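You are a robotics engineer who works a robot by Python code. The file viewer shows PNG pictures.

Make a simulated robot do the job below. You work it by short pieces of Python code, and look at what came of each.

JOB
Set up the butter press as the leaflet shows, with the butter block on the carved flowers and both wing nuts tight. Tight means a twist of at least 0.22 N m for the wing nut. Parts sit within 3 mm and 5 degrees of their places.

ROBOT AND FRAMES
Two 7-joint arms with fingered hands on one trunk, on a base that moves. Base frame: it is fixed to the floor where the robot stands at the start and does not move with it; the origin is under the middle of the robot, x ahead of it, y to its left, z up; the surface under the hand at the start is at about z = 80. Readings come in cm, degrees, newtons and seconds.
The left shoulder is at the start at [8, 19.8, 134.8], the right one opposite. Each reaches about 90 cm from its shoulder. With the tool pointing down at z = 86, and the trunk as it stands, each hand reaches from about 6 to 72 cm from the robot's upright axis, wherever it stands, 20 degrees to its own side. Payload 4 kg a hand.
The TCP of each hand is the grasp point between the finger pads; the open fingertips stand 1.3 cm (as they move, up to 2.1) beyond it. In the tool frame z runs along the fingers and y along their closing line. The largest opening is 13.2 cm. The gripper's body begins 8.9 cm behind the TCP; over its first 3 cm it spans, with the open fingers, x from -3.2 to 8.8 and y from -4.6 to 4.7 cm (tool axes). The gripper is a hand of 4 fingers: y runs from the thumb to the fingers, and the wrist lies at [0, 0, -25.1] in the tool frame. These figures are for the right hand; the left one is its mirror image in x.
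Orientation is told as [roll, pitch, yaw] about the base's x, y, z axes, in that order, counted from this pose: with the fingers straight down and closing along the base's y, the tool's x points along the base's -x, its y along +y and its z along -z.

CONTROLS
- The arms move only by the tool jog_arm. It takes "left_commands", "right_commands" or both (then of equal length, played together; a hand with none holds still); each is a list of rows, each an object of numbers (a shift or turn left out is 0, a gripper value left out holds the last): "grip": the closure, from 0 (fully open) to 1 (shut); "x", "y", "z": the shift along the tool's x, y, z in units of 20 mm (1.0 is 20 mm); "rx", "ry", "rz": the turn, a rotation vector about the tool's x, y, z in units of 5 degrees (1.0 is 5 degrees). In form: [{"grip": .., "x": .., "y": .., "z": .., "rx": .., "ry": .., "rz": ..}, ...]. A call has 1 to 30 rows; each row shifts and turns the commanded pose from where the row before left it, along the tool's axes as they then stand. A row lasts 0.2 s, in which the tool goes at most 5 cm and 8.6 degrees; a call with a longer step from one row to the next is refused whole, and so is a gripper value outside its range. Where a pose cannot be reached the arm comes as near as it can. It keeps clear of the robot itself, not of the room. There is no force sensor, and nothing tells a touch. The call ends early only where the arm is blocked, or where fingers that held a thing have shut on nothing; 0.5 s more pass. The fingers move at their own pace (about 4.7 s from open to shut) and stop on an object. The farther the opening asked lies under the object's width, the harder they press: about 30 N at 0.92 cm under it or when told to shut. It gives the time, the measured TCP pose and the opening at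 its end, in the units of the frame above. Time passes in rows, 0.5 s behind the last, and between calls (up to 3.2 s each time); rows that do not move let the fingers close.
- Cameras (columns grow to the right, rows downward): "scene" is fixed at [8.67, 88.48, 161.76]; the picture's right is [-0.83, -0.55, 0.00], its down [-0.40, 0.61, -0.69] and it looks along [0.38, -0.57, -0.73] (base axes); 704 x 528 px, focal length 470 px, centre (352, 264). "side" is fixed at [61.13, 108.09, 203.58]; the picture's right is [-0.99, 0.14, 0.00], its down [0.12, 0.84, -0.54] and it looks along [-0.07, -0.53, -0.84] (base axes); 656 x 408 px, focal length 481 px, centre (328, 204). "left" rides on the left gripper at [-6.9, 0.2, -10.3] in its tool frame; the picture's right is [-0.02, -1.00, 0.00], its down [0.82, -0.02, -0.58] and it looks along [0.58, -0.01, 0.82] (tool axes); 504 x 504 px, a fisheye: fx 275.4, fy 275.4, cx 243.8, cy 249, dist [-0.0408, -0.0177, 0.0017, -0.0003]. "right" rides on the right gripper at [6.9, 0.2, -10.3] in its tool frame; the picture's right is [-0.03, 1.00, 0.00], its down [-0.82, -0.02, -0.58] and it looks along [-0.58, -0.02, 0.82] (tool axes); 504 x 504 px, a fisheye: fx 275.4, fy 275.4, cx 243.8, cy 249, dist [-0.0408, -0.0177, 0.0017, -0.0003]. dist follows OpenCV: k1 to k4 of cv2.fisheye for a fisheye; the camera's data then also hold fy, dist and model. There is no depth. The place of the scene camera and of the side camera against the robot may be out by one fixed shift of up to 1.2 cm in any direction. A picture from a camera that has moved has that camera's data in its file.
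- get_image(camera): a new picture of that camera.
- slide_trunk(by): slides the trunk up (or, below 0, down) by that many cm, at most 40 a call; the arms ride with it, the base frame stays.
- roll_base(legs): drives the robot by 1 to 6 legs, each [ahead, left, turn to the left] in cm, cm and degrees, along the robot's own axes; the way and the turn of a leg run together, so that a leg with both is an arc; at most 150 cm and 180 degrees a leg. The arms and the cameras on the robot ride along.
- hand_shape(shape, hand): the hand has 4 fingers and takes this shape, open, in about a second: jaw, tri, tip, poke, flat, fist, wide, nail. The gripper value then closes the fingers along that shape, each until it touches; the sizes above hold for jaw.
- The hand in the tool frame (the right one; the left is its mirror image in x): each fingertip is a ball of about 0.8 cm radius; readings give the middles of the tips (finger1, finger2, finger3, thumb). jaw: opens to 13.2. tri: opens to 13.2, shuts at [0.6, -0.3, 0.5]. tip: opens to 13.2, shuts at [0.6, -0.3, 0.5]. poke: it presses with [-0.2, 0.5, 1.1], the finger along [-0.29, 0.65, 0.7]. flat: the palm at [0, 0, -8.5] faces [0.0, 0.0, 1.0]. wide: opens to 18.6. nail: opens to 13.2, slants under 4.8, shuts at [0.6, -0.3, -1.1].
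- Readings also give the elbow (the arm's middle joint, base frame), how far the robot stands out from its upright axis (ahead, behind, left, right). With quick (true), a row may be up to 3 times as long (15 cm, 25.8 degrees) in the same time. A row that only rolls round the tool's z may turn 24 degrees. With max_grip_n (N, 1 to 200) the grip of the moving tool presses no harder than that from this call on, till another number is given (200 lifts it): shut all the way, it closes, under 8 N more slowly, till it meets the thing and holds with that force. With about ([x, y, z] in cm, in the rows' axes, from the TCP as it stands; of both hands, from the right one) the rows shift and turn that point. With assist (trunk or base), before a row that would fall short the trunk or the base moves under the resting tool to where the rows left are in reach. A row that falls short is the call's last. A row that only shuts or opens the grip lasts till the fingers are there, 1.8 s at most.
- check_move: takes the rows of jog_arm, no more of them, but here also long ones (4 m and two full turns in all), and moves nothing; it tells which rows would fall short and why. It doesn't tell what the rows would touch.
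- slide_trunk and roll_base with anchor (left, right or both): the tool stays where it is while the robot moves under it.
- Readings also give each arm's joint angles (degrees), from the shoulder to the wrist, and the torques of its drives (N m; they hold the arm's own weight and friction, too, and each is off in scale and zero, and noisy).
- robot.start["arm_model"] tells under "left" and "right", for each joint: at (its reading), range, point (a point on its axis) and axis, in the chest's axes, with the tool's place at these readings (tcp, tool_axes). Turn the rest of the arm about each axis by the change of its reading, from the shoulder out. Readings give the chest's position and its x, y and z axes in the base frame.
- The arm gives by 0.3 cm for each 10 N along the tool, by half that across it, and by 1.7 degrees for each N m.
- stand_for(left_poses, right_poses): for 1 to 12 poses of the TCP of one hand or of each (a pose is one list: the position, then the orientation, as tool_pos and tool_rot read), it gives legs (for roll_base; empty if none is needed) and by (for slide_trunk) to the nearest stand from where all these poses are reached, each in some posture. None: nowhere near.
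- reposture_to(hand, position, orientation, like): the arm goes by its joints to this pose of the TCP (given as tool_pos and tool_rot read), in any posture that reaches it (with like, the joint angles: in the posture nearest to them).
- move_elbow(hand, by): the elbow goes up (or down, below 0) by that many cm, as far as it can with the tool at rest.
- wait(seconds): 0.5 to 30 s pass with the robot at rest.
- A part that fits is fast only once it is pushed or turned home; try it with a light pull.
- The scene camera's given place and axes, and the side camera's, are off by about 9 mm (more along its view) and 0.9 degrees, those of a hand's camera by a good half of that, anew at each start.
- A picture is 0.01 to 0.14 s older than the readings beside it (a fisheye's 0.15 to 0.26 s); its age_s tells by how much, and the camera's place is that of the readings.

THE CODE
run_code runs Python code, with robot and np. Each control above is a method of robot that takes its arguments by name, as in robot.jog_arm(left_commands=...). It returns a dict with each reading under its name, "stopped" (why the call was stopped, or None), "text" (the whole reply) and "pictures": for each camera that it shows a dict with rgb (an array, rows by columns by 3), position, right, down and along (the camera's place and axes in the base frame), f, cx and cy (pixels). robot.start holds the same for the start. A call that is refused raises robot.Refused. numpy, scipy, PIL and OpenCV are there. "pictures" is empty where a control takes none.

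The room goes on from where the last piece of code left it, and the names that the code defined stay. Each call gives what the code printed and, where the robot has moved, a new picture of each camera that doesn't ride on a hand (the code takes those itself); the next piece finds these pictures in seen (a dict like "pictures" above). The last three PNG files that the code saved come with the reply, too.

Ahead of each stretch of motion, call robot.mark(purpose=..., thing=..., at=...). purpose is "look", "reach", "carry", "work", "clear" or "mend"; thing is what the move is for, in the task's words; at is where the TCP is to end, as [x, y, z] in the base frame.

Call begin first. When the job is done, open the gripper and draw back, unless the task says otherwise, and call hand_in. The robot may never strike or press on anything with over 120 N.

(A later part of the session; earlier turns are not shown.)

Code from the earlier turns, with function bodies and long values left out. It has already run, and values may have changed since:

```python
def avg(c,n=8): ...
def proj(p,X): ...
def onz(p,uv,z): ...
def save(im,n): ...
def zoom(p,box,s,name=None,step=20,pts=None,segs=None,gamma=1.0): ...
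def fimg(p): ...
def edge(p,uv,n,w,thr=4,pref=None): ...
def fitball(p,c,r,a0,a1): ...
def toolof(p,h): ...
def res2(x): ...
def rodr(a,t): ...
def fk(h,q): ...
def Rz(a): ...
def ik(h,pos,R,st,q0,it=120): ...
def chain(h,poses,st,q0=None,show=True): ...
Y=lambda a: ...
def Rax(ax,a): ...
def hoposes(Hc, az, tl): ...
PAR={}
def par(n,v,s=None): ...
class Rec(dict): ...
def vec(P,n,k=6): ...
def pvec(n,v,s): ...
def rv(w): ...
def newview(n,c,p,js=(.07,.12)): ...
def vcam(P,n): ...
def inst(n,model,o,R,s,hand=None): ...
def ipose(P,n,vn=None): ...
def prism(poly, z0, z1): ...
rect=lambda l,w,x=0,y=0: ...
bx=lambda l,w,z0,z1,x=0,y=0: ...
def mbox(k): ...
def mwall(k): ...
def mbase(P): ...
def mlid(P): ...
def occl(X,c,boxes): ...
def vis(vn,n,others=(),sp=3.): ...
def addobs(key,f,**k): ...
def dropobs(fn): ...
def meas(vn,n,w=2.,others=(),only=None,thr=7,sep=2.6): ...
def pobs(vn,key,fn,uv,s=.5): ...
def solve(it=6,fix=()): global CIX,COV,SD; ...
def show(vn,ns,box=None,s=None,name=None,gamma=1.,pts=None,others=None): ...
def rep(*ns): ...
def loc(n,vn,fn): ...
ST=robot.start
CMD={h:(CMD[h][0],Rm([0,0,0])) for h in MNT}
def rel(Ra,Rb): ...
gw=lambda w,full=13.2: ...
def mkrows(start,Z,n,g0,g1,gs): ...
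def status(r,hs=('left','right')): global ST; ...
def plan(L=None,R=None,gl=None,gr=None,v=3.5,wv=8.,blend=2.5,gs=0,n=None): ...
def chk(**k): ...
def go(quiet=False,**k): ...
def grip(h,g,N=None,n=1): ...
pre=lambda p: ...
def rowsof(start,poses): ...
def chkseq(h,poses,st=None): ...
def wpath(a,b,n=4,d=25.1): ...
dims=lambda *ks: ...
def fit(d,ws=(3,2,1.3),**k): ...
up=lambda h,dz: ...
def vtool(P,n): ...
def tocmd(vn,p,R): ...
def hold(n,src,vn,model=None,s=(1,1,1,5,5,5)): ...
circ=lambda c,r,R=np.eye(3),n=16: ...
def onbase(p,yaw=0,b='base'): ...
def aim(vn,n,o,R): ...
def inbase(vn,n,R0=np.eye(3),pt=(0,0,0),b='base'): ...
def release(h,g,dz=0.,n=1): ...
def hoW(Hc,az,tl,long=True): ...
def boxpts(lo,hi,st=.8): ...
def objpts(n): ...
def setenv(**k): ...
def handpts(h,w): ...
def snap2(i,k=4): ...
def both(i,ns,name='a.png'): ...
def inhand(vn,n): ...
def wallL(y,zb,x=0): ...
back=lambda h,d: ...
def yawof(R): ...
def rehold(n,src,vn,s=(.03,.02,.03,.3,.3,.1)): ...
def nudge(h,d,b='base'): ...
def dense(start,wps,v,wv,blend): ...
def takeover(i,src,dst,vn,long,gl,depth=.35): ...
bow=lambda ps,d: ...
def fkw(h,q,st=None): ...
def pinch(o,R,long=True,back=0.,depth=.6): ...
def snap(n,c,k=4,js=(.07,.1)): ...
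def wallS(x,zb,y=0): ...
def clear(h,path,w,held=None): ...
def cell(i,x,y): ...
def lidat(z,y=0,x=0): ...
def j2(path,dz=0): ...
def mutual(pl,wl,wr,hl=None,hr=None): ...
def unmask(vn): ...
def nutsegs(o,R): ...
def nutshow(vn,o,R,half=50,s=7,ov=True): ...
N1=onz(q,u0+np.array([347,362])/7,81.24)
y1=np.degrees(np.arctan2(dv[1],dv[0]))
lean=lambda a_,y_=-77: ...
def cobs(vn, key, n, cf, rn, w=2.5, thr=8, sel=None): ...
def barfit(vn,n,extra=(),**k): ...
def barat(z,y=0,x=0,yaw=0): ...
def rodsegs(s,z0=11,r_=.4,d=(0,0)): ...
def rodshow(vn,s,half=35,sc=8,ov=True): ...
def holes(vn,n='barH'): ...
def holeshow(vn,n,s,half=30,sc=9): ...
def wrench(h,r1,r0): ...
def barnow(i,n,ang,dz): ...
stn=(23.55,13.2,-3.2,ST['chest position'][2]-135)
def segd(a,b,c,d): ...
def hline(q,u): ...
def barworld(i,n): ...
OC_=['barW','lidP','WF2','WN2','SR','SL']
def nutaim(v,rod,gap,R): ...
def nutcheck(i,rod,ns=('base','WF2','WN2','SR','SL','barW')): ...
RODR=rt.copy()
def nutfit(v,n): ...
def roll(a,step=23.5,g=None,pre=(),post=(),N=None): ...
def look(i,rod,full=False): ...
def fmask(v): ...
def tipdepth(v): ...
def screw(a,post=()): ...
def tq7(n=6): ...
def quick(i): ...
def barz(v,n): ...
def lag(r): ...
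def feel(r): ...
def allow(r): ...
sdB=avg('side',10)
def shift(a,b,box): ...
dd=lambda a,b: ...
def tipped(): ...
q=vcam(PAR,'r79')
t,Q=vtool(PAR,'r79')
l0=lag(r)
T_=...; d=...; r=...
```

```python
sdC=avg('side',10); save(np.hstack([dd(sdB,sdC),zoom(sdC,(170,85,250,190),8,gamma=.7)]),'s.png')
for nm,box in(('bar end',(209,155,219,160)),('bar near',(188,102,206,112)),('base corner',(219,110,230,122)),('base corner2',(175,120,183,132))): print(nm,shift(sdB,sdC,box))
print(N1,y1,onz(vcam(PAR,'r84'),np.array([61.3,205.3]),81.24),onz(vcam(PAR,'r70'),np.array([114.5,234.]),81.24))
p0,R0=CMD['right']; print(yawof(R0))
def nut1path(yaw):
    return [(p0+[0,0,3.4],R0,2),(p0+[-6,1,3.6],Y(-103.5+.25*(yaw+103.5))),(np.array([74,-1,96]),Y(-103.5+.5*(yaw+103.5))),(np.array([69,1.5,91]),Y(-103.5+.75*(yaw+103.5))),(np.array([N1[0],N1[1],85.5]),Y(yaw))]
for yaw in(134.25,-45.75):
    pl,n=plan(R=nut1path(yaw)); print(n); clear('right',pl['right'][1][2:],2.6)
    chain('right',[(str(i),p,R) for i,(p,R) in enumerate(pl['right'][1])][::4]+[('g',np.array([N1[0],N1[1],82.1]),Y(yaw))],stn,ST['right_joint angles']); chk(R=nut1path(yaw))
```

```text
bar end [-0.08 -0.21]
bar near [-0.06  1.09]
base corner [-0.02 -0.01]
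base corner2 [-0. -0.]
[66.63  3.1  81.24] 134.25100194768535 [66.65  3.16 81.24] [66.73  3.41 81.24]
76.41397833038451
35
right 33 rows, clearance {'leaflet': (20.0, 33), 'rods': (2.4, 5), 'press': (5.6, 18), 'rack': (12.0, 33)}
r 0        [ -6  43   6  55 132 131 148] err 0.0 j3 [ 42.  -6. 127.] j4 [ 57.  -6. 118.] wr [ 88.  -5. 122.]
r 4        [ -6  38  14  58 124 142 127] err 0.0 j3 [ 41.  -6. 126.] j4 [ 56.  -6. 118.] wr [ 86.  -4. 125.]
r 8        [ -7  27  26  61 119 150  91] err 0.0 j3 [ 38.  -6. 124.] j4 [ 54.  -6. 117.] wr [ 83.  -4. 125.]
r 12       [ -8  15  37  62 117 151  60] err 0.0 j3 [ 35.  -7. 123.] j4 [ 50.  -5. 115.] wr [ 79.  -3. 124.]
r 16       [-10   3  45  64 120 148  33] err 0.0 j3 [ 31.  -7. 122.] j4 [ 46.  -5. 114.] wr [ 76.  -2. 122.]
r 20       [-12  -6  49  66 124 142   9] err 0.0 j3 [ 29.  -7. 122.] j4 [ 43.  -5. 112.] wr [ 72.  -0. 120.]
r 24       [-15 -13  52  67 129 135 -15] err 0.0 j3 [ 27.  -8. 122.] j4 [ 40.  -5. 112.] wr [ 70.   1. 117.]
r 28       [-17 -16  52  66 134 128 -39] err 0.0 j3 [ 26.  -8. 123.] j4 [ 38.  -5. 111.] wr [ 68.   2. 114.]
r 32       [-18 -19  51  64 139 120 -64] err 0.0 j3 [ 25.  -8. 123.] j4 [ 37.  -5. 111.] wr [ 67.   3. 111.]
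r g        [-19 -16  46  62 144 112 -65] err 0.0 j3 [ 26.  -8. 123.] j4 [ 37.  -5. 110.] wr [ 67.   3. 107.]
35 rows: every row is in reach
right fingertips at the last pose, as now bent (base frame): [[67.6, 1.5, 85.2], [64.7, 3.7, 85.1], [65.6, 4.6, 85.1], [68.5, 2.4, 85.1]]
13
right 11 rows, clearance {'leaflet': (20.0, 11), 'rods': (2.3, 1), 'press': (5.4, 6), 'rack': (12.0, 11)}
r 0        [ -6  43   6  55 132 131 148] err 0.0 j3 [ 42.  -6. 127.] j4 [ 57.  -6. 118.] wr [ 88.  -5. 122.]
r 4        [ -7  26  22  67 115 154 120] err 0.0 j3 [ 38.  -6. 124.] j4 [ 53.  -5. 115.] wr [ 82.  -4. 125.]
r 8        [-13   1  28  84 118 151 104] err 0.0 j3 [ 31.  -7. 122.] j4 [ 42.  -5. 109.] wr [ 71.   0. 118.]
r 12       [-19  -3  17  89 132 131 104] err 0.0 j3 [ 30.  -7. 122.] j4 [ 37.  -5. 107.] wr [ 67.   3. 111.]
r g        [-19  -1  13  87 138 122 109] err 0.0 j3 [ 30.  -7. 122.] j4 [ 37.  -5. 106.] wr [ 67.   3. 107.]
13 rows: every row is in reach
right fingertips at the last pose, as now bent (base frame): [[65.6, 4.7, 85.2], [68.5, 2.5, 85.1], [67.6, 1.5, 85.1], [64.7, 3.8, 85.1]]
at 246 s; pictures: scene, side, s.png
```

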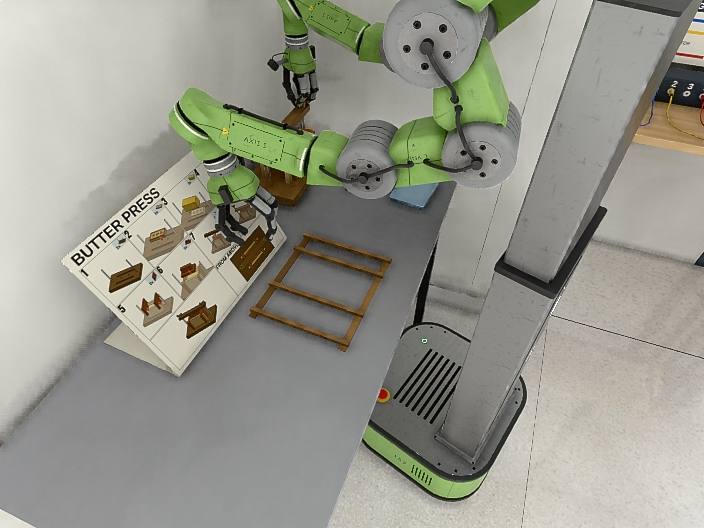

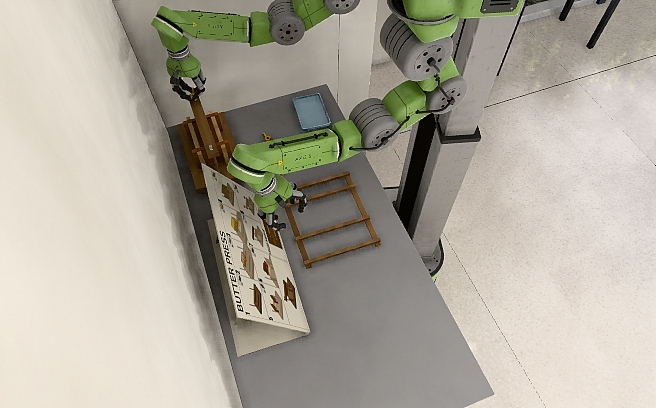

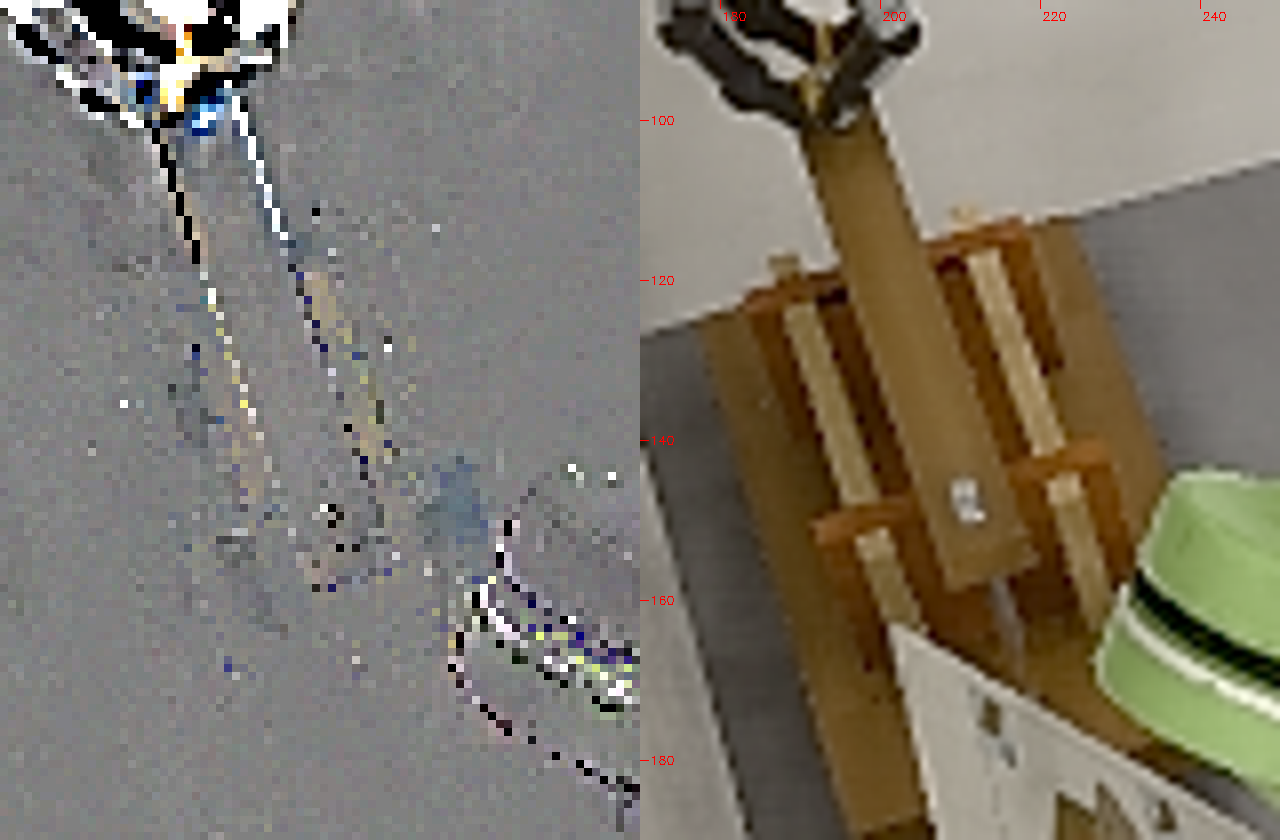

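```python
NA_CMD=CMD['right']; NA_YAW=-103.5+8   # wing direction of the first nut
robot.mark(purpose='reach',thing='wing nut',at=[66.6,3.1,82.1])
release('right',gw(2.6))
W=nut1path(134.25); W[0]=(p0+[0,0,3.6],R0,3); W[-1]=(np.array([N1[0]-.08,N1[1]-.1,84.6]),Y(134.25))
go(R=W,wv=8.4)
snap('r86','right'); v='r86'; q=vcam(PAR,v); save(np.hstack([nutshow(v,N1,Rz(y1),60,6,ov=False),nutshow(v,N1,Rz(y1),60,6)]),'h.png')
```

```text
t 247.2 right [87.69 -4.39 96.75] [  -0.2   -0.2 -103.4] dpos [0.15 0.19 0.07] drot [ 0.19 -0.19 -0.19] w 2.65
   q [-5.6, 42.7, 5.7, 54.9, 133.0, 129.8, 148.9] tq [-1.32, 22.0, 15.5, 6.29, 0.35, 0.1, -0.08] tips [[1.74, 1.96, 0.45], [-1.86, 1.98, 0.49], [-1.78, -2.25, 0.44], [1.82, -2.1, 0.52]]
   base [23.79, 13.63, -3.1] chest [24.03, 13.33, 139.33]
t 254.7 right [66.36  2.93 84.66] [  0.3   0.2 134.6] dpos [-0.19 -0.07  0.06] drot [-0.3   0.2  -0.35] w 2.63
   q [-18.8, -18.0, 48.5, 64.9, 140.2, 117.5, -68.5] tq [-0.65, 9.61, 14.83, 6.66, 0.24, 0.02, -0.23] tips [[1.85, 2.14, 0.43], [-1.88, 2.11, 0.52], [-1.82, -2.08, 0.41], [1.82, -2.1, 0.52]]
   base [23.79, 13.63, -3.1] chest [24.0, 13.31, 139.33]
at 255 s; pictures: scene, side, h.png
```

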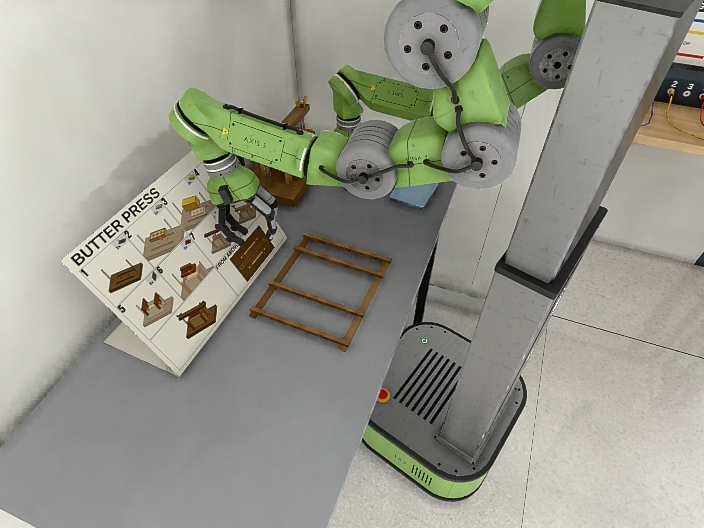

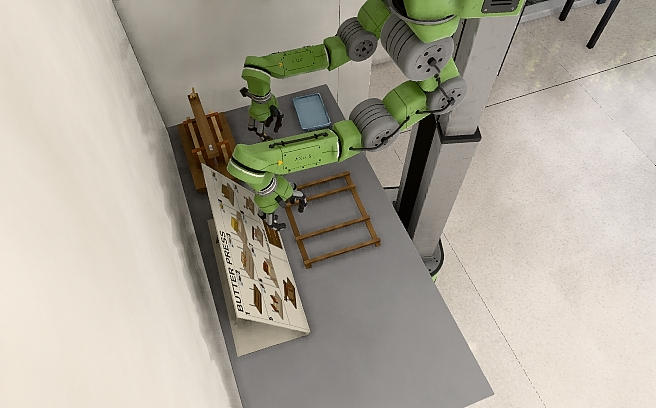

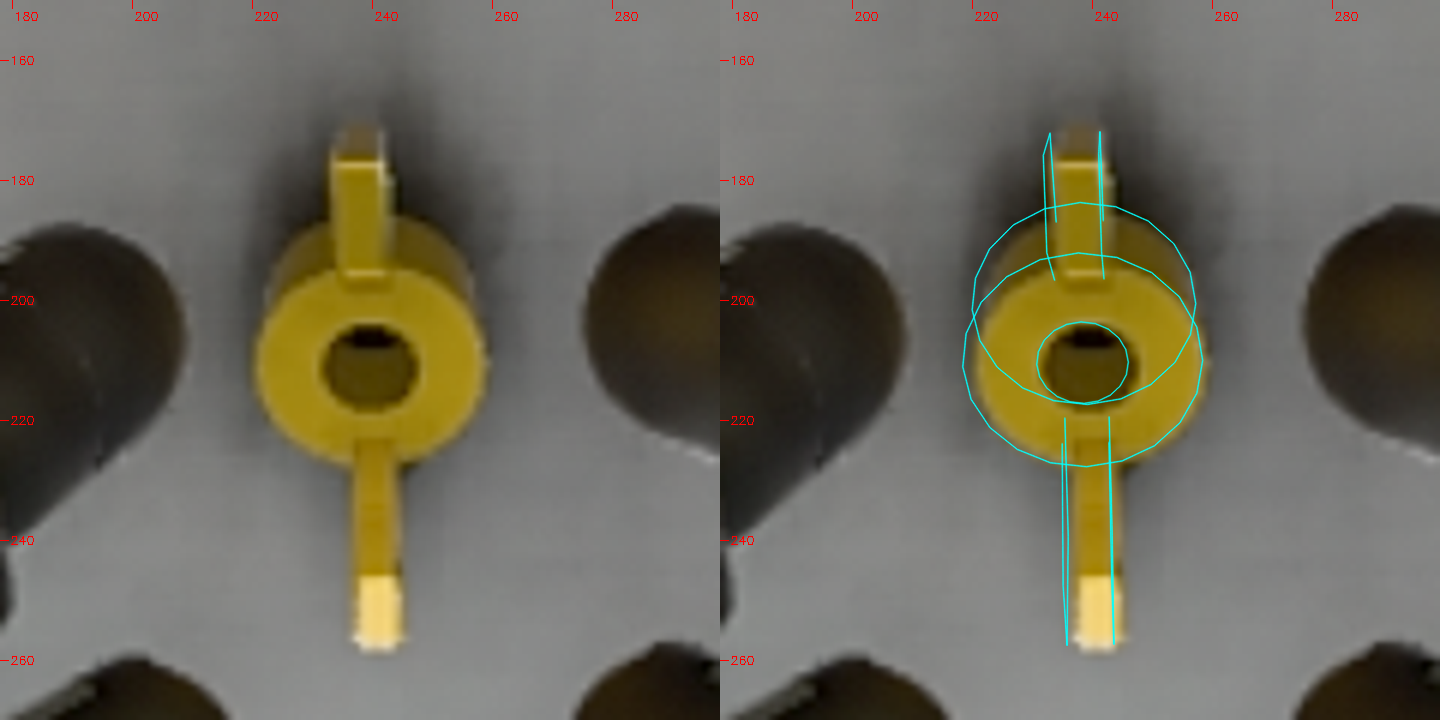

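```python
c=onz(q,np.array([239.7,211.4]),81.24); print(c)
p,R=tocmd(v,[c[0],c[1],82.0],Y(134.25))
go(R=[(p+[0,0,1.2],R,1),(p,R,2)],gr=gw(1.8),blend=1)
snap('r87','right'); v='r87'; o,R=nutfit(v,'nutT87'); dropobs(lambda k:k[0]==v)
save(np.hstack([nutshow(v,o,R,60,6,ov=False),nutshow(v,o,R,60,6)]),'h.png')
```

```text
[66.54  3.09 81.24]
t 255.9 right [66.68  3.12 81.84] [ -0.2  -0.1 133.9] dpos [ 0.02 -0.02 -0.04] drot [-0.13  0.02 -0.03] w 1.82
   q [-18.5, -15.4, 43.6, 63.1, 144.2, 111.1, -64.8] tq [-1.54, 9.9, 13.89, 6.5, 0.24, 0.09, -0.19] tips [[1.86, 1.68, 0.51], [-1.81, 1.64, 0.5], [-1.81, -1.66, 0.6], [1.82, -1.69, 0.56]]
   base [23.79, 13.63, -3.1] chest [23.99, 13.3, 139.33]
nutT87 [-0.04 -0.15  0.68] px [240.08 240.67]
at 256 s; pictures: scene, side, h.png
```

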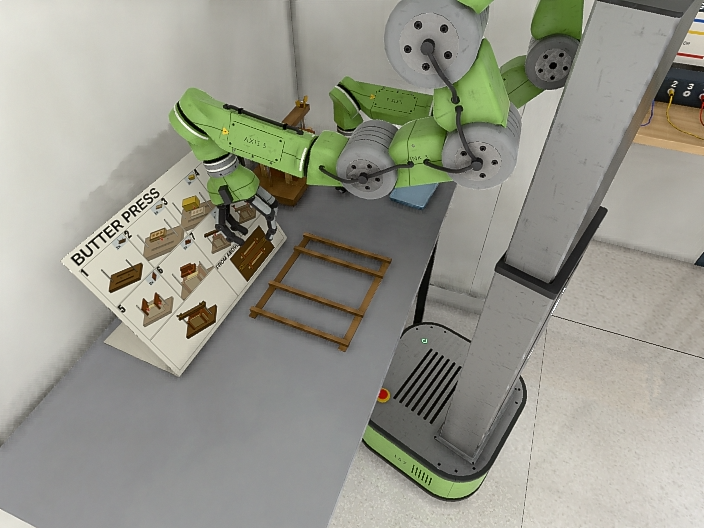

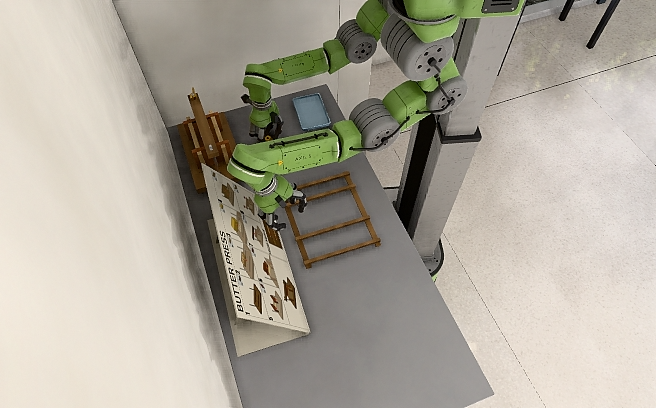

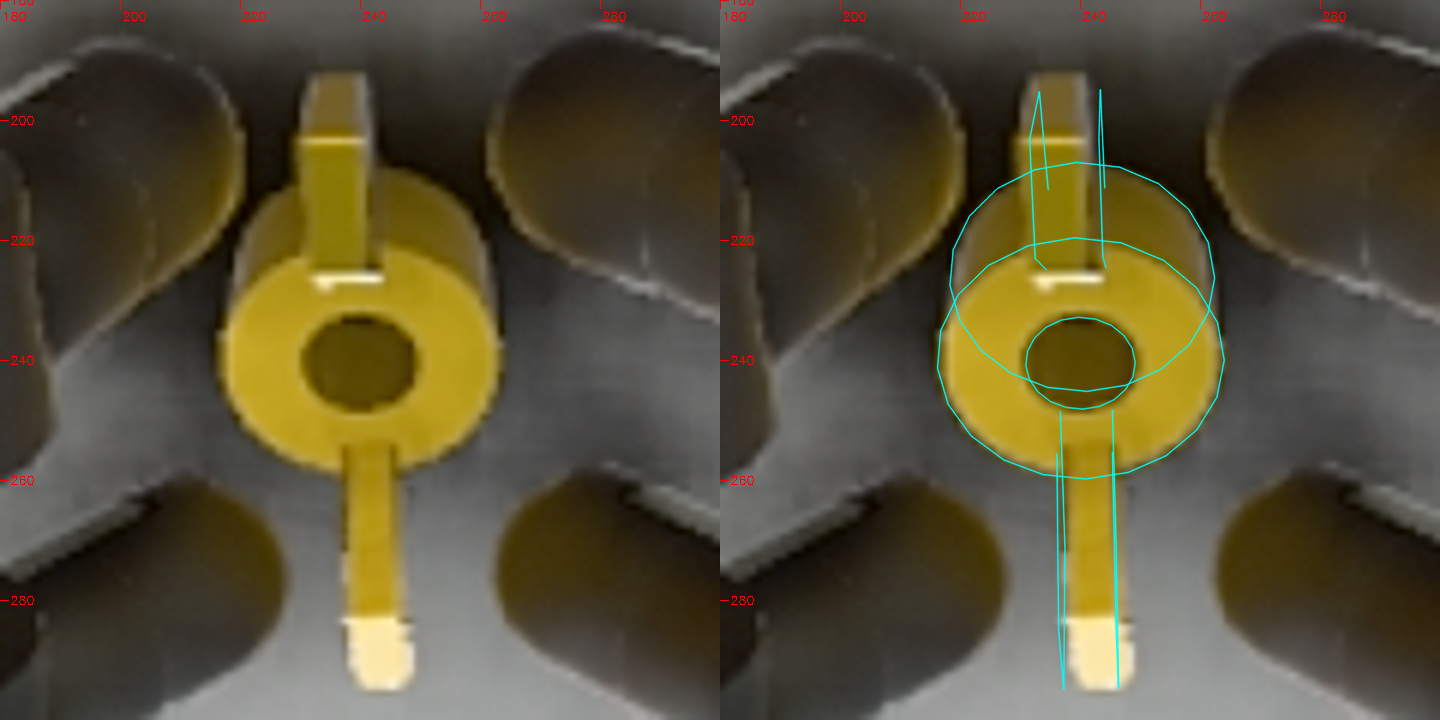

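```python
grip('right',1.,30)
snap('r88','right'); v='r88'; o,R=nutfit(v,'nutT88'); dropobs(lambda k:k[0]==v)
save(np.hstack([nutshow(v,o,R,60,6,ov=False),nutshow(v,o,R,60,6)]),'h.png')
RODL=onbase([11.05,0,13.72])[0]; pr,Rr=CMD['right']; YB=228; RB=Y(YB)
Rw=[(pr+[0,0,2.5],Rr,2),(pr+[2,2,11],Y(160)),(np.array([73,9,99.5]),Y(192)),(RODL-3.9*RB[:,0]+[0,0,3.7],RB)]
pl,n=plan(R=Rw); clear('right',pl['right'][1],.3)
chain('right',[(str(i),p,R) for i,(p,R) in enumerate(pl['right'][1])][::3]+[('e',*Rw[-1]),('rod',RODL+[0,0,2.2],RB),('in',RODL+[0,0,.7],RB)],stn,ST['right_joint angles']); chk(R=Rw+[(RODL+[0,0,2.2],RB)])
clear('right',[(RODL+[0,0,.2],Y(a)) for a in range(0,360,10)],4.3)
```

```text
t 257.4 right [66.69  3.13 81.86] [ -0.2  -0.1 133.9] dpos [ 0.03 -0.01 -0.02] drot [-0.13  0.02 -0.03] w 0.07
   q [-18.5, -15.4, 43.6, 63.2, 144.2, 111.1, -64.8] tq [-2.01, 9.97, 14.05, 7.6, 0.11, 0.1, -0.13] tips [[1.79, 0.69, 0.39], [-1.83, 0.72, 0.55], [-1.88, -0.6, 0.35], [1.79, -0.59, 0.39]]
   base [23.79, 13.63, -3.1] chest [24.0, 13.3, 139.33]
nutT88 [-0.06  0.07  0.49] px [245.3  243.29]
right 17 rows, clearance {'leaflet': (10.2, 17), 'rods': (3.0, 17), 'press': (5.7, 1), 'rack': (11.3, 1)}
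r 0        [-19 -16  44  63 144 112 -65] err 0.0 j3 [ 26.  -8. 123.] j4 [ 37.  -5. 110.] wr [ 67.   3. 107.]
r 3        [-19 -18  50  64 139 120 -74] err 0.0 j3 [ 26.  -8. 123.] j4 [ 37.  -5. 111.] wr [ 67.   3. 111.]
r 6        [ -21  -16   63   59  131  133 -102] err 0.0 j3 [ 26.  -8. 123.] j4 [ 40.  -4. 114.] wr [ 69.   5. 118.]
r 9        [ -23   -9   70   47  128  137 -127] err 0.0 j3 [ 28.  -8. 122.] j4 [ 44.  -2. 117.] wr [ 72.   8. 123.]
r 12       [ -25    5   66   35  130  134 -145] err 0.0 j3 [ 32.  -6. 122.] j4 [ 48.  -0. 120.] wr [ 76.  11. 125.]
r 15       [ -26   19   58   26  135  128 -159] err 0.0 j3 [ 36.  -5. 123.] j4 [ 51.   2. 123.] wr [ 80.  14. 125.]
r e        [ -26   20   57   25  135  127 -160] err 0.0 j3 [ 36.  -5. 123.] j4 [ 52.   2. 123.] wr [ 80.  14. 125.]
r rod      [ -28   33   42   22  140  119 -154] err 0.0 j3 [ 39.  -3. 125.] j4 [ 55.   4. 124.] wr [ 82.  17. 124.]
r in       [ -28   33   39   22  141  117 -152] err 0.0 j3 [ 39.  -3. 125.] j4 [ 55.   4. 123.] wr [ 82.  17. 122.]
18 rows: every row is in reach
right fingertips at the last pose, as now bent (base frame): [[84.1, 17.8, 98.4], [81.7, 15.2, 98.3], [80.7, 16.0, 98.4], [83.1, 18.7, 98.4]]
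right 36 rows, clearance {'leaflet': (4.1, 28), 'rods': (2.4, 6), 'press': (3.8, 17), 'rack': (20.2, 13)}
at 257 s; pictures: scene, side, h.png
```

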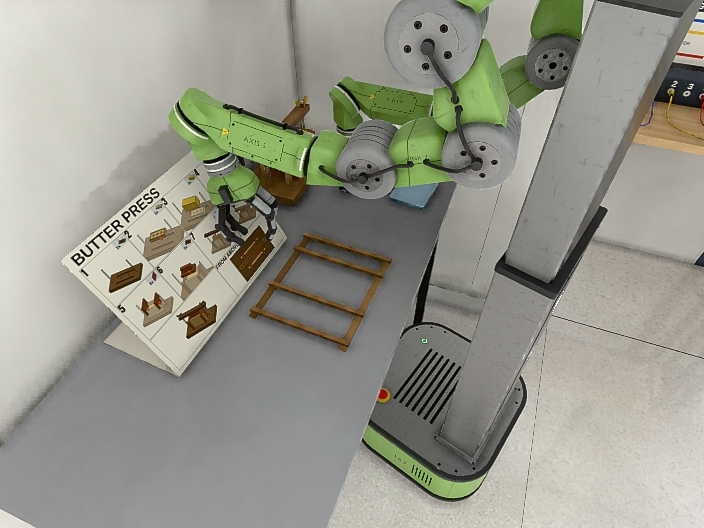

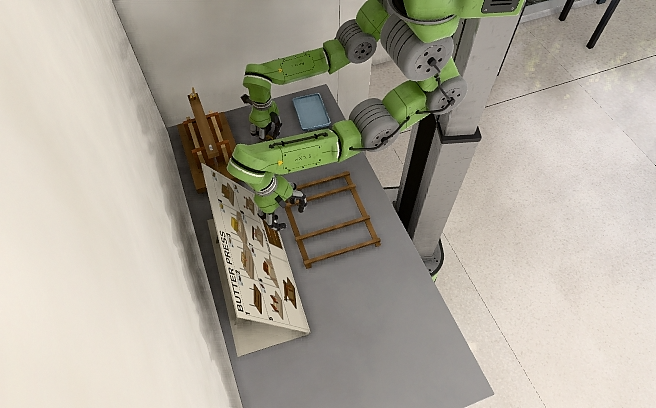

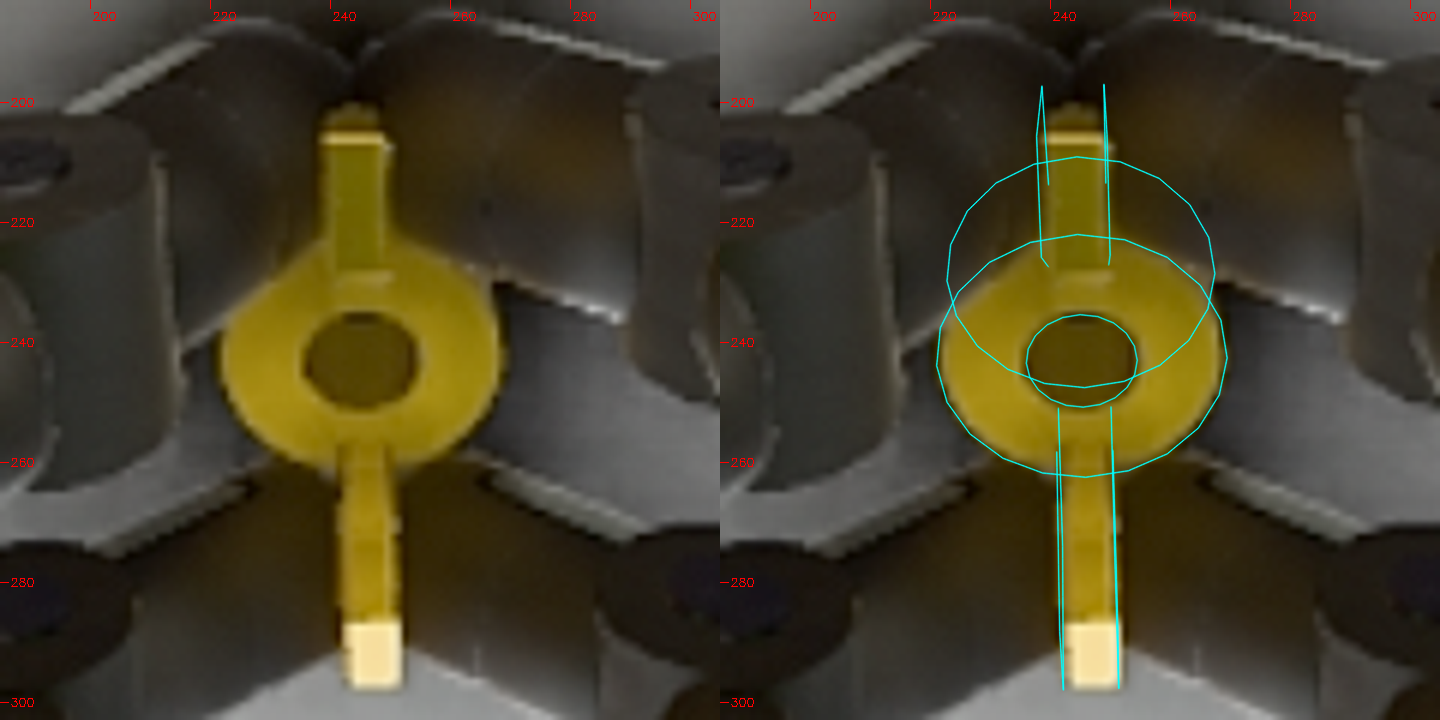

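```python
robot.mark(purpose='carry',thing='wing nut',at=[82.4,16.9,97.1])
NH=np.array([-.04,.06,.47]); NB=NH+[0,0,1.25]; RB=Y(235)
pt=RODL+[0,0,.45]-RB@NB-[.12,.12,0]
Rw=[(pr+[0,0,2.5],Rr,2),(pr+[2,2,11],Y(160)),(np.array([73,9,99.5]),Y(192)),(pt+[-1.5,-1.4,1.6],Y(228)),(pt,RB,3)]
go(R=Rw)
v=nutcheck(89,RODL,('base','WF2','WN2','SR','SL')); o,R=nutfit(v,'nutT89')
show(v,['base','WF2','WN2','SR','SL','barW'],(100,20,504,420),2.8,'r.png',others=OC_,gamma=.8)
```

```text
t 261.9 right [82.17 16.92 98.78] [   0.    -0.1 -124.9] dpos [-0.13  0.05  0.04] drot [-0.  -0.1 -0.1] w 0.07
   q [-28.1, 31.4, 43.9, 21.4, 139.5, 119.1, -160.8] tq [-1.29, 22.58, 16.83, 6.57, 0.29, 0.04, -0.19] tips [[1.79, 0.69, 0.39], [-1.83, 0.72, 0.55], [-1.88, -0.6, 0.35], [1.79, -0.59, 0.39]]
   base [23.79, 13.63, -3.1] chest [24.0, 13.47, 139.21]
[(('r89', 'base'), 87, 0.15), (('r89', 'WF2'), 25, 0.27), (('r89', 'SL'), 38, 0.21)]
nut bottom - rod top [-0.2  -0.09  0.49] tcp - rod [-0.23 -0.02  2.21] tilt [-0.17 -0.11] tcp - cmd [-0.08  0.03  0.04]
nutT89 [-0.08  0.07  0.52] px [245.33 243.36]
at 262 s; pictures: scene, side, r.png
```

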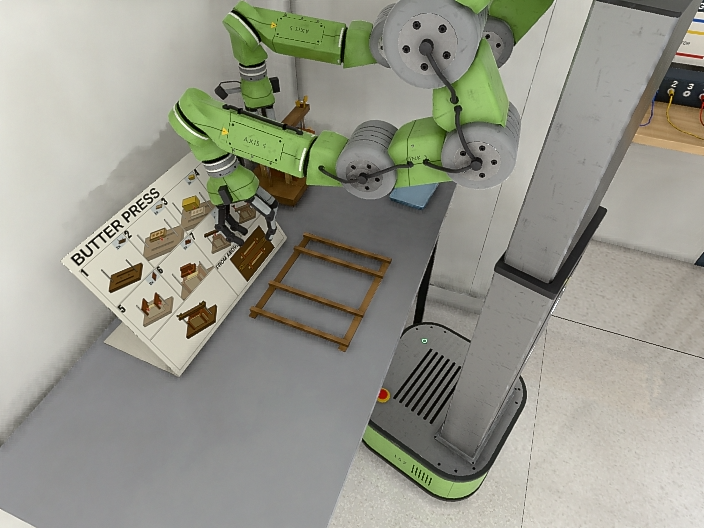

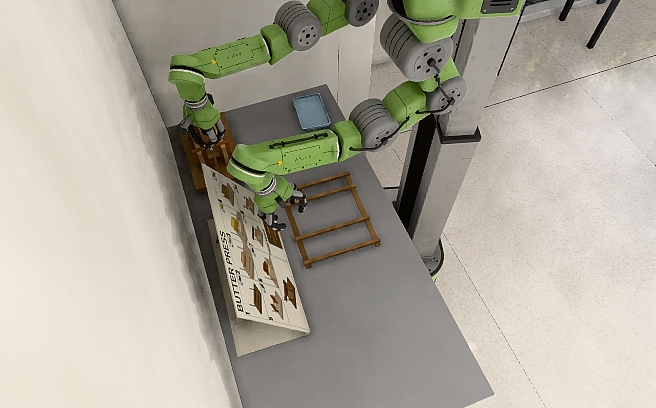

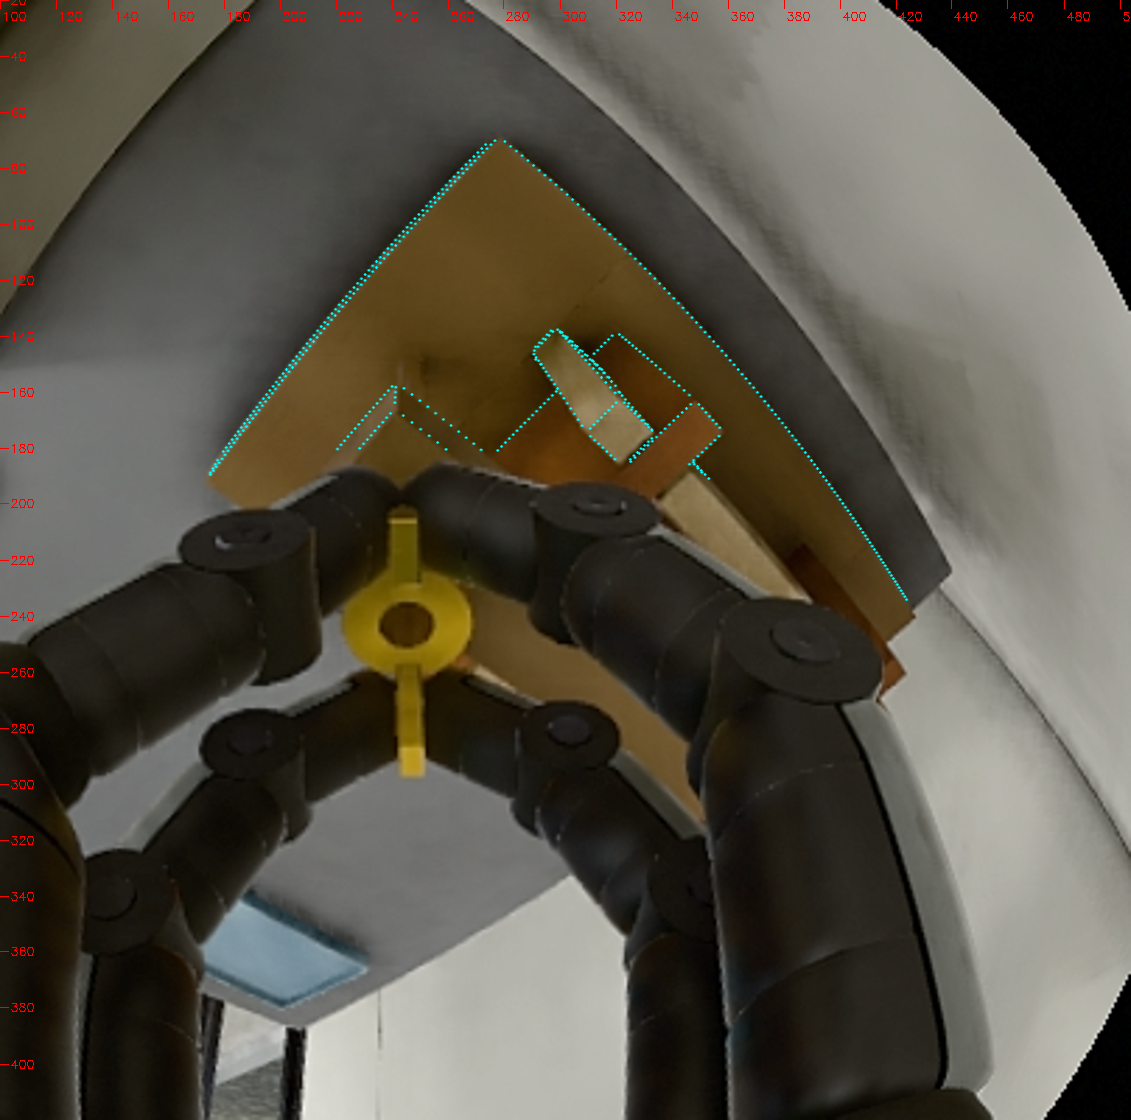

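```python
FREE=ST; p,R=CMD['right']; dxy=np.array([.21,.11,0])
go(R=[(p+dxy+[0,0,-.2],R,2),(p+dxy+[0,0,-.85],R,3)],blend=.05)
v=nutcheck(90,RODL,('base','WF2','WN2','SR','SL')); print(wrench('right',ST,FREE)); o,R=nutfit(v,'nutT90')
if ST['right_joint torques'][1]>FREE['right_joint torques'][1]-1.8 and abs(proj(vcam(PAR,v),o)[1]-243.3)<1.5:
    t,Q=vtool(PAR,v); g_=(t+Q@NB-RODL)[2]
    go(R=[(*up('right',-1.32-g_),3)],blend=.05)
    v=nutcheck(91,RODL,('base','WF2','WN2','SR','SL')); print(wrench('right',ST,FREE)); tipdepth(v)
save(zoom(vcam(PAR,v),(140,140,350,350),4,gamma=.7),'r.png')
```

```text
t 263.2 right [82.36 17.01 98.16] [   0.3    0.2 -124.8] dpos [-0.15  0.03  0.27] drot [-0.3  0.2 -0.2] w 0.08
   q [-28.1, 32.4, 41.9, 21.5, 140.4, 117.4, -159.7] tq [-3.33, 17.71, 12.78, 4.68, 0.84, 0.2, -0.17] tips [[1.79, 0.69, 0.39], [-1.83, 0.72, 0.55], [-1.88, -0.6, 0.35], [1.79, -0.59, 0.39]]
   base [23.79, 13.63, -3.1] chest [23.78, 13.26, 139.22]
[(('r90', 'base'), 80, 0.1), (('r90', 'WF2'), 23, 0.19), (('r90', 'SL'), 36, 0.13)]
nut bottom - rod top [ 0.05 -0.   -0.1 ] tcp - rod [0.01 0.06 1.62] tilt [0.3  0.04] tcp - cmd [-0.05  0.01  0.3 ]
(array([-2.74, -4.77,  8.04]), array([ 1.41, -0.07,  0.03]))
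nutT90 [-0.06  0.07  0.47] px [245.36 243.56]
at 263 s; pictures: scene, side, r.png
```

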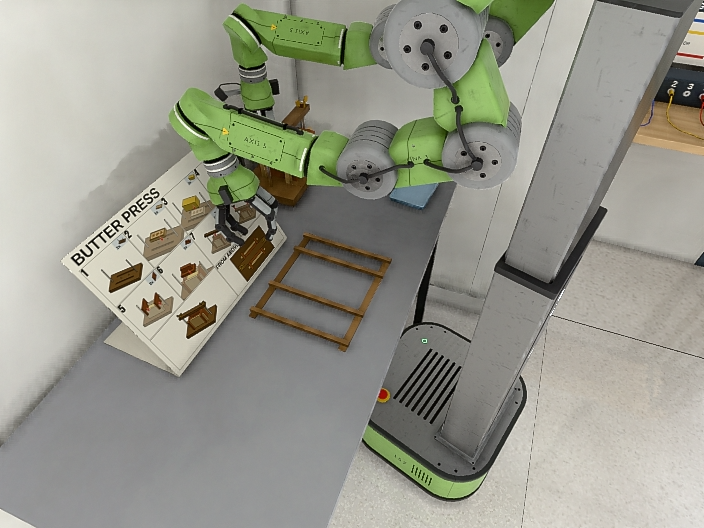

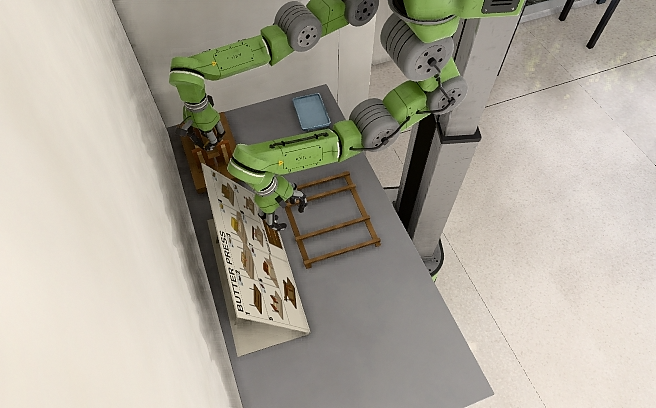

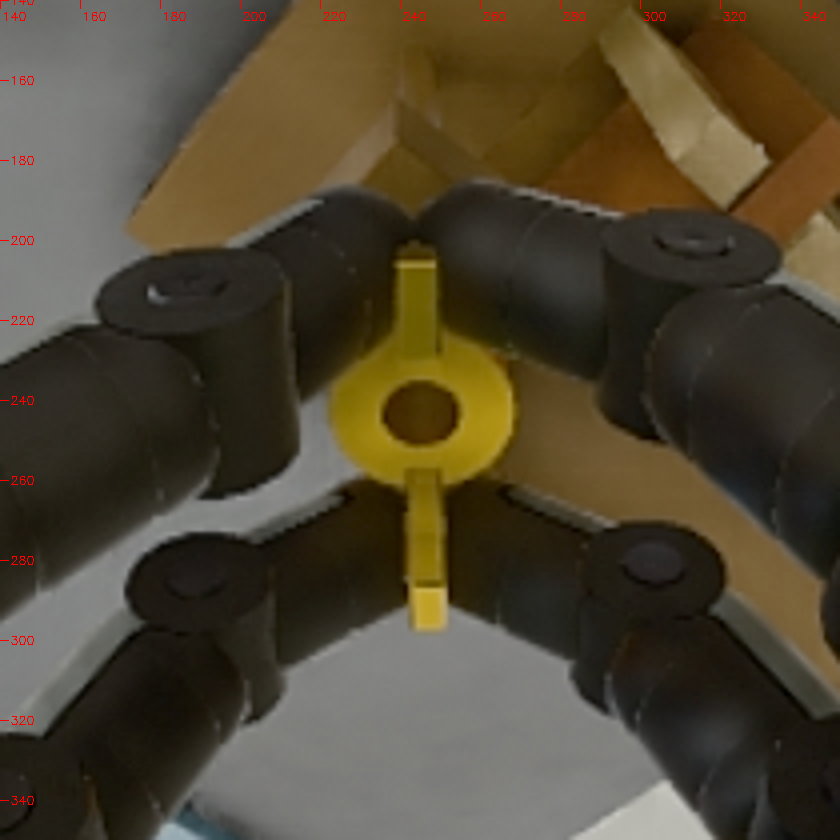

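```python
def footshow(v,s,xs=11.05):
    q=vcam(PAR,v); c0=onbase([s*xs,0,0])[0]; u=proj(q,c0).astype(int); c=circ(c0,.4,np.eye(3)); S_=list(zip(c,c[1:]+c[:1]))
    return np.vstack([zoom(q,(u[0]-16,u[1]-10,u[0]+16,u[1]+18),14,segs=x_,gamma=.6,step=5) for x_ in(None,S_)])
snap('r91','right',12); v='r91'; fmask(v); fit({v:['base','WF2','WN2','SR','SL']},ws=(4,2,1.2),others=OC_,thr=3)
t,Q=vtool(PAR,v); ob,Rb=ipose(PAR,'base'); print((t+Q@NB-ob)@Rb,(RODL-ob)@Rb,(RODR-ob)@Rb)
for vv in('r72','r73','r74','r75'):
    t_,Q_=vtool(PAR,vv); print(vv,'rod axis in tool',(RODR-t_)@Q_)
save(np.hstack([footshow('r72',-1),footshow('r89',1),footshow('r91',1)]),'h.png')
```

```text
[(('r91', 'base'), 80, 0.12), (('r91', 'WF2'), 23, 0.17), (('r91', 'SL'), 36, 0.11)]
[11.04 -0.05 13.63] [11.05 -0.   13.73] [-11.05   0.02  13.7 ]
r72 rod axis in tool [-0.03 -0.04  1.62]
r73 rod axis in tool [-0.04 -0.06  1.35]
r74 rod axis in tool [-0.01 -0.05  1.03]
r75 rod axis in tool [0.   0.   0.73]
at 263 s; pictures: h.png
```

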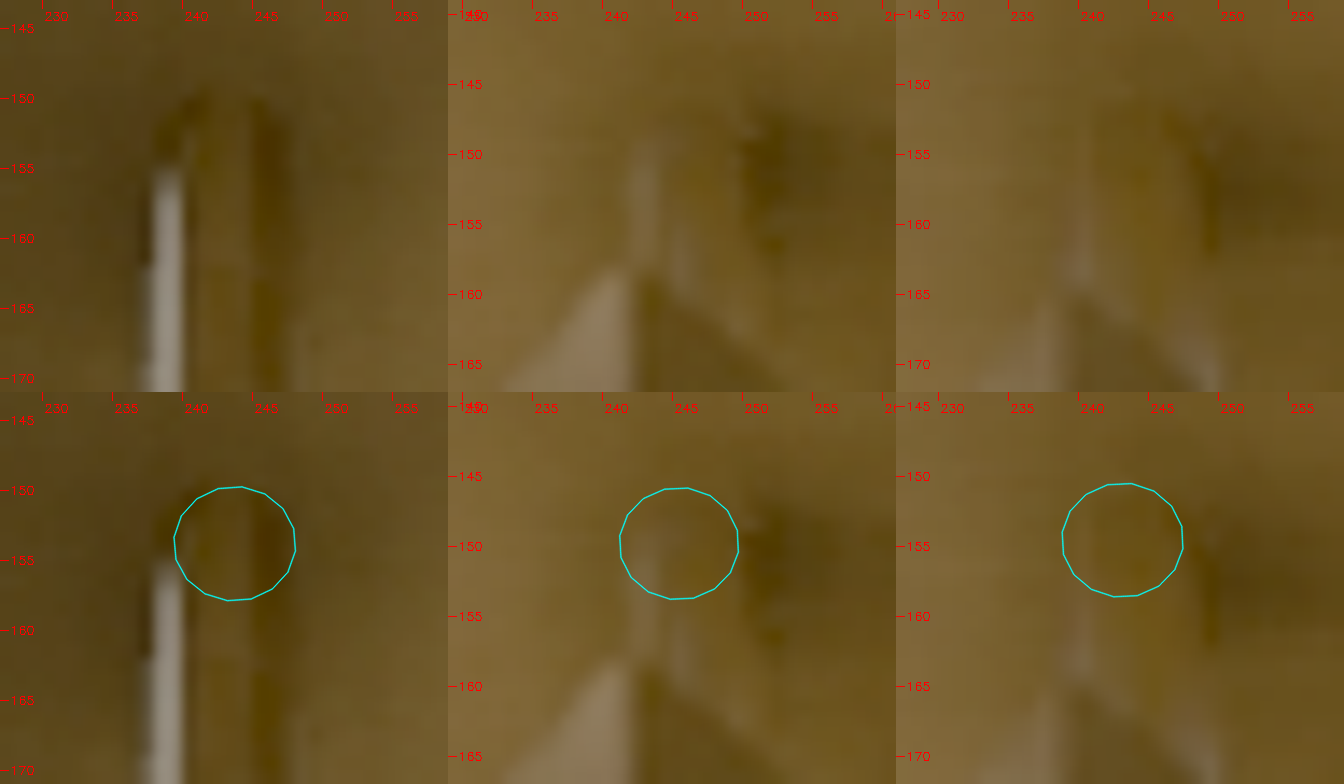

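```python
p,R=nudge('right',[-.12,.09,0])
go(R=[(CMD['right'][0]*.7+.3*p+[0,0,.3],R,1),(p+[0,0,.28],R,1),(p+[0,0,-.05],R,2)],blend=.05)
v=nutcheck(92,RODL,('base','WF2','WN2','SR','SL')); print(wrench('right',ST,FREE)); o,R=nutfit(v,'nutT92')
if ST['right_joint torques'][1]>FREE['right_joint torques'][1]-2 and abs(proj(vcam(PAR,v),o)[1]-243.3)<1.5:
    t,Q=vtool(PAR,v); g_=(t+Q@NB-RODL)[2]
    go(R=[(*up('right',-1.32-g_),3)],blend=.05)
    v=nutcheck(93,RODL,('base','WF2','WN2','SR','SL')); print(wrench('right',ST,FREE)); tipdepth(v)
save(zoom(vcam(PAR,v),(140,140,350,350),4,gamma=.7),'r.png')
```

```text
t 264.4 right [82.46 17.07 97.95] [   0.1    0.  -124.8] dpos [0.01 0.23 0.11] drot [-0.1  0.  -0.2] w 0.07
   q [-28.0, 31.6, 42.4, 21.7, 140.4, 117.6, -160.0] tq [-1.34, 21.5, 17.21, 6.63, 0.4, 0.4, -0.27] tips [[1.79, 0.69, 0.39], [-1.83, 0.72, 0.55], [-1.88, -0.6, 0.35], [1.79, -0.59, 0.39]]
   base [23.79, 13.64, -3.1] chest [24.08, 13.42, 139.2]
[(('r92', 'base'), 80, 0.13), (('r92', 'WF2'), 23, 0.16), (('r92', 'SL'), 32, 0.21)]
nut bottom - rod top [-0.04 -0.05 -0.3 ] tcp - rod [-0.06  0.02  1.42] tilt [ 0.02 -0.07] tcp - cmd [-0.07  0.1   0.15]
(array([  2.24, -10.98,  -2.16]), array([ 2.22,  0.56, -0.08]))
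nutT92 [-0.08  0.07  0.51] px [245.36 243.4 ]
t 265.2 right [82.41 16.84 97.17] [   0.3    0.3 -124.8] dpos [-0.04 -0.    0.35] drot [-0.3  0.3 -0.2] w 0.08
   q [-28.0, 32.2, 40.6, 22.0, 141.3, 115.8, -159.0] tq [-2.65, 18.3, 13.65, 4.13, 0.89, 0.27, -0.11] tips [[1.79, 0.69, 0.39], [-1.83, 0.72, 0.55], [-1.88, -0.6, 0.35], [1.79, -0.59, 0.39]]
   base [23.79, 13.63, -3.1] chest [23.77, 13.34, 139.23]
[(('r93', 'base'), 80, 0.28), (('r93', 'WF2'), 22, 0.16), (('r93', 'SL'), 30, 0.11)]
nut bottom - rod top [-0.02 -0.1  -1.12] tcp - rod [-0.05 -0.04  0.6 ] tilt [0.26 0.07] tcp - cmd [-0.06  0.04  0.35]
(array([-2.45, -0.6 ,  7.69]), array([0.2 , 0.  , 0.07]))
nutTr93 [-0.03  0.07  0.43] px [245.33 243.63]
r93 tip px [245.37 242.84] over hub top cm -0.067 120.0
at 265 s; pictures: scene, side, r.png
```

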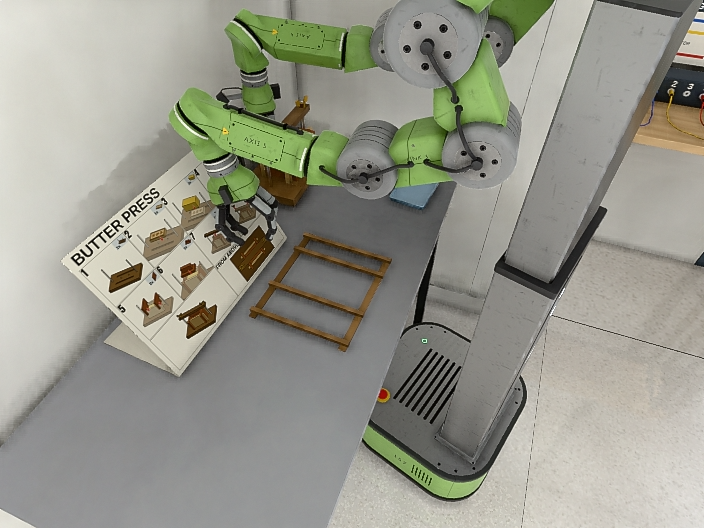

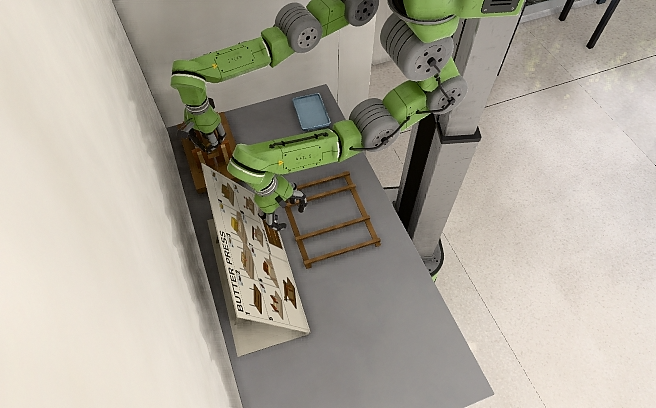

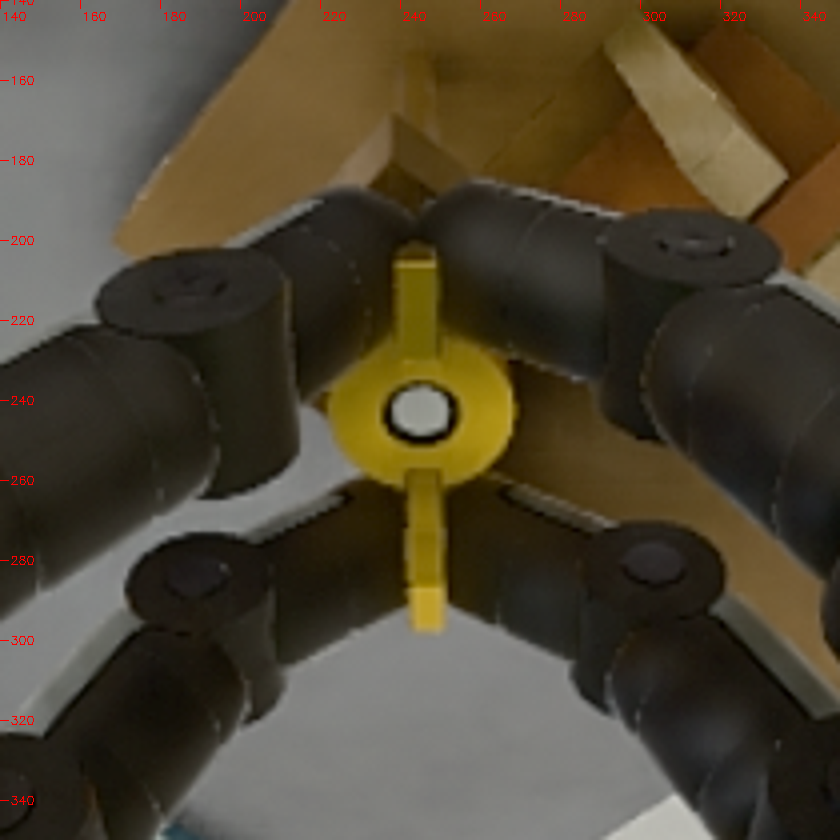

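```python
dropobs(lambda k:k[1].startswith('nutT') if isinstance(k[1],str) else False)
robot.mark(purpose='work',thing='wing nut',at=[82.4,16.9,96.7])
r=roll(335); feel(r); quick(94)
```

```text
t 268.6 right [82.28 16.76 97.12] [  0.1   0.  -99.4] dpos [-0.17 -0.08  0.3 ] drot [-0.1  0.  -0.6] w 0.08
   q [-28.0, 42.7, 5.4, 56.1, 132.2, 131.0, 166.4] tq [-3.05, 20.95, 13.55, 5.81, 1.27, 0.52, -0.22] tips [[1.79, 0.69, 0.39], [-1.82, 0.71, 0.39], [-1.88, -0.6, 0.35], [1.79, -0.59, 0.39]]
   base [23.79, 13.64, -3.1] chest [23.99, 13.44, 139.28]
   allow [0.0, -350.0]
   >> torque -0.04 twist -0.6 lag 0.1 w 0.08
nutTr94 [-0.04  0.07  0.43] px [245.25 243.73]
r94 tip px [244.99 243.93] over hub top cm 0.017 131.0
at 269 s; pictures: scene, side, r.png
```

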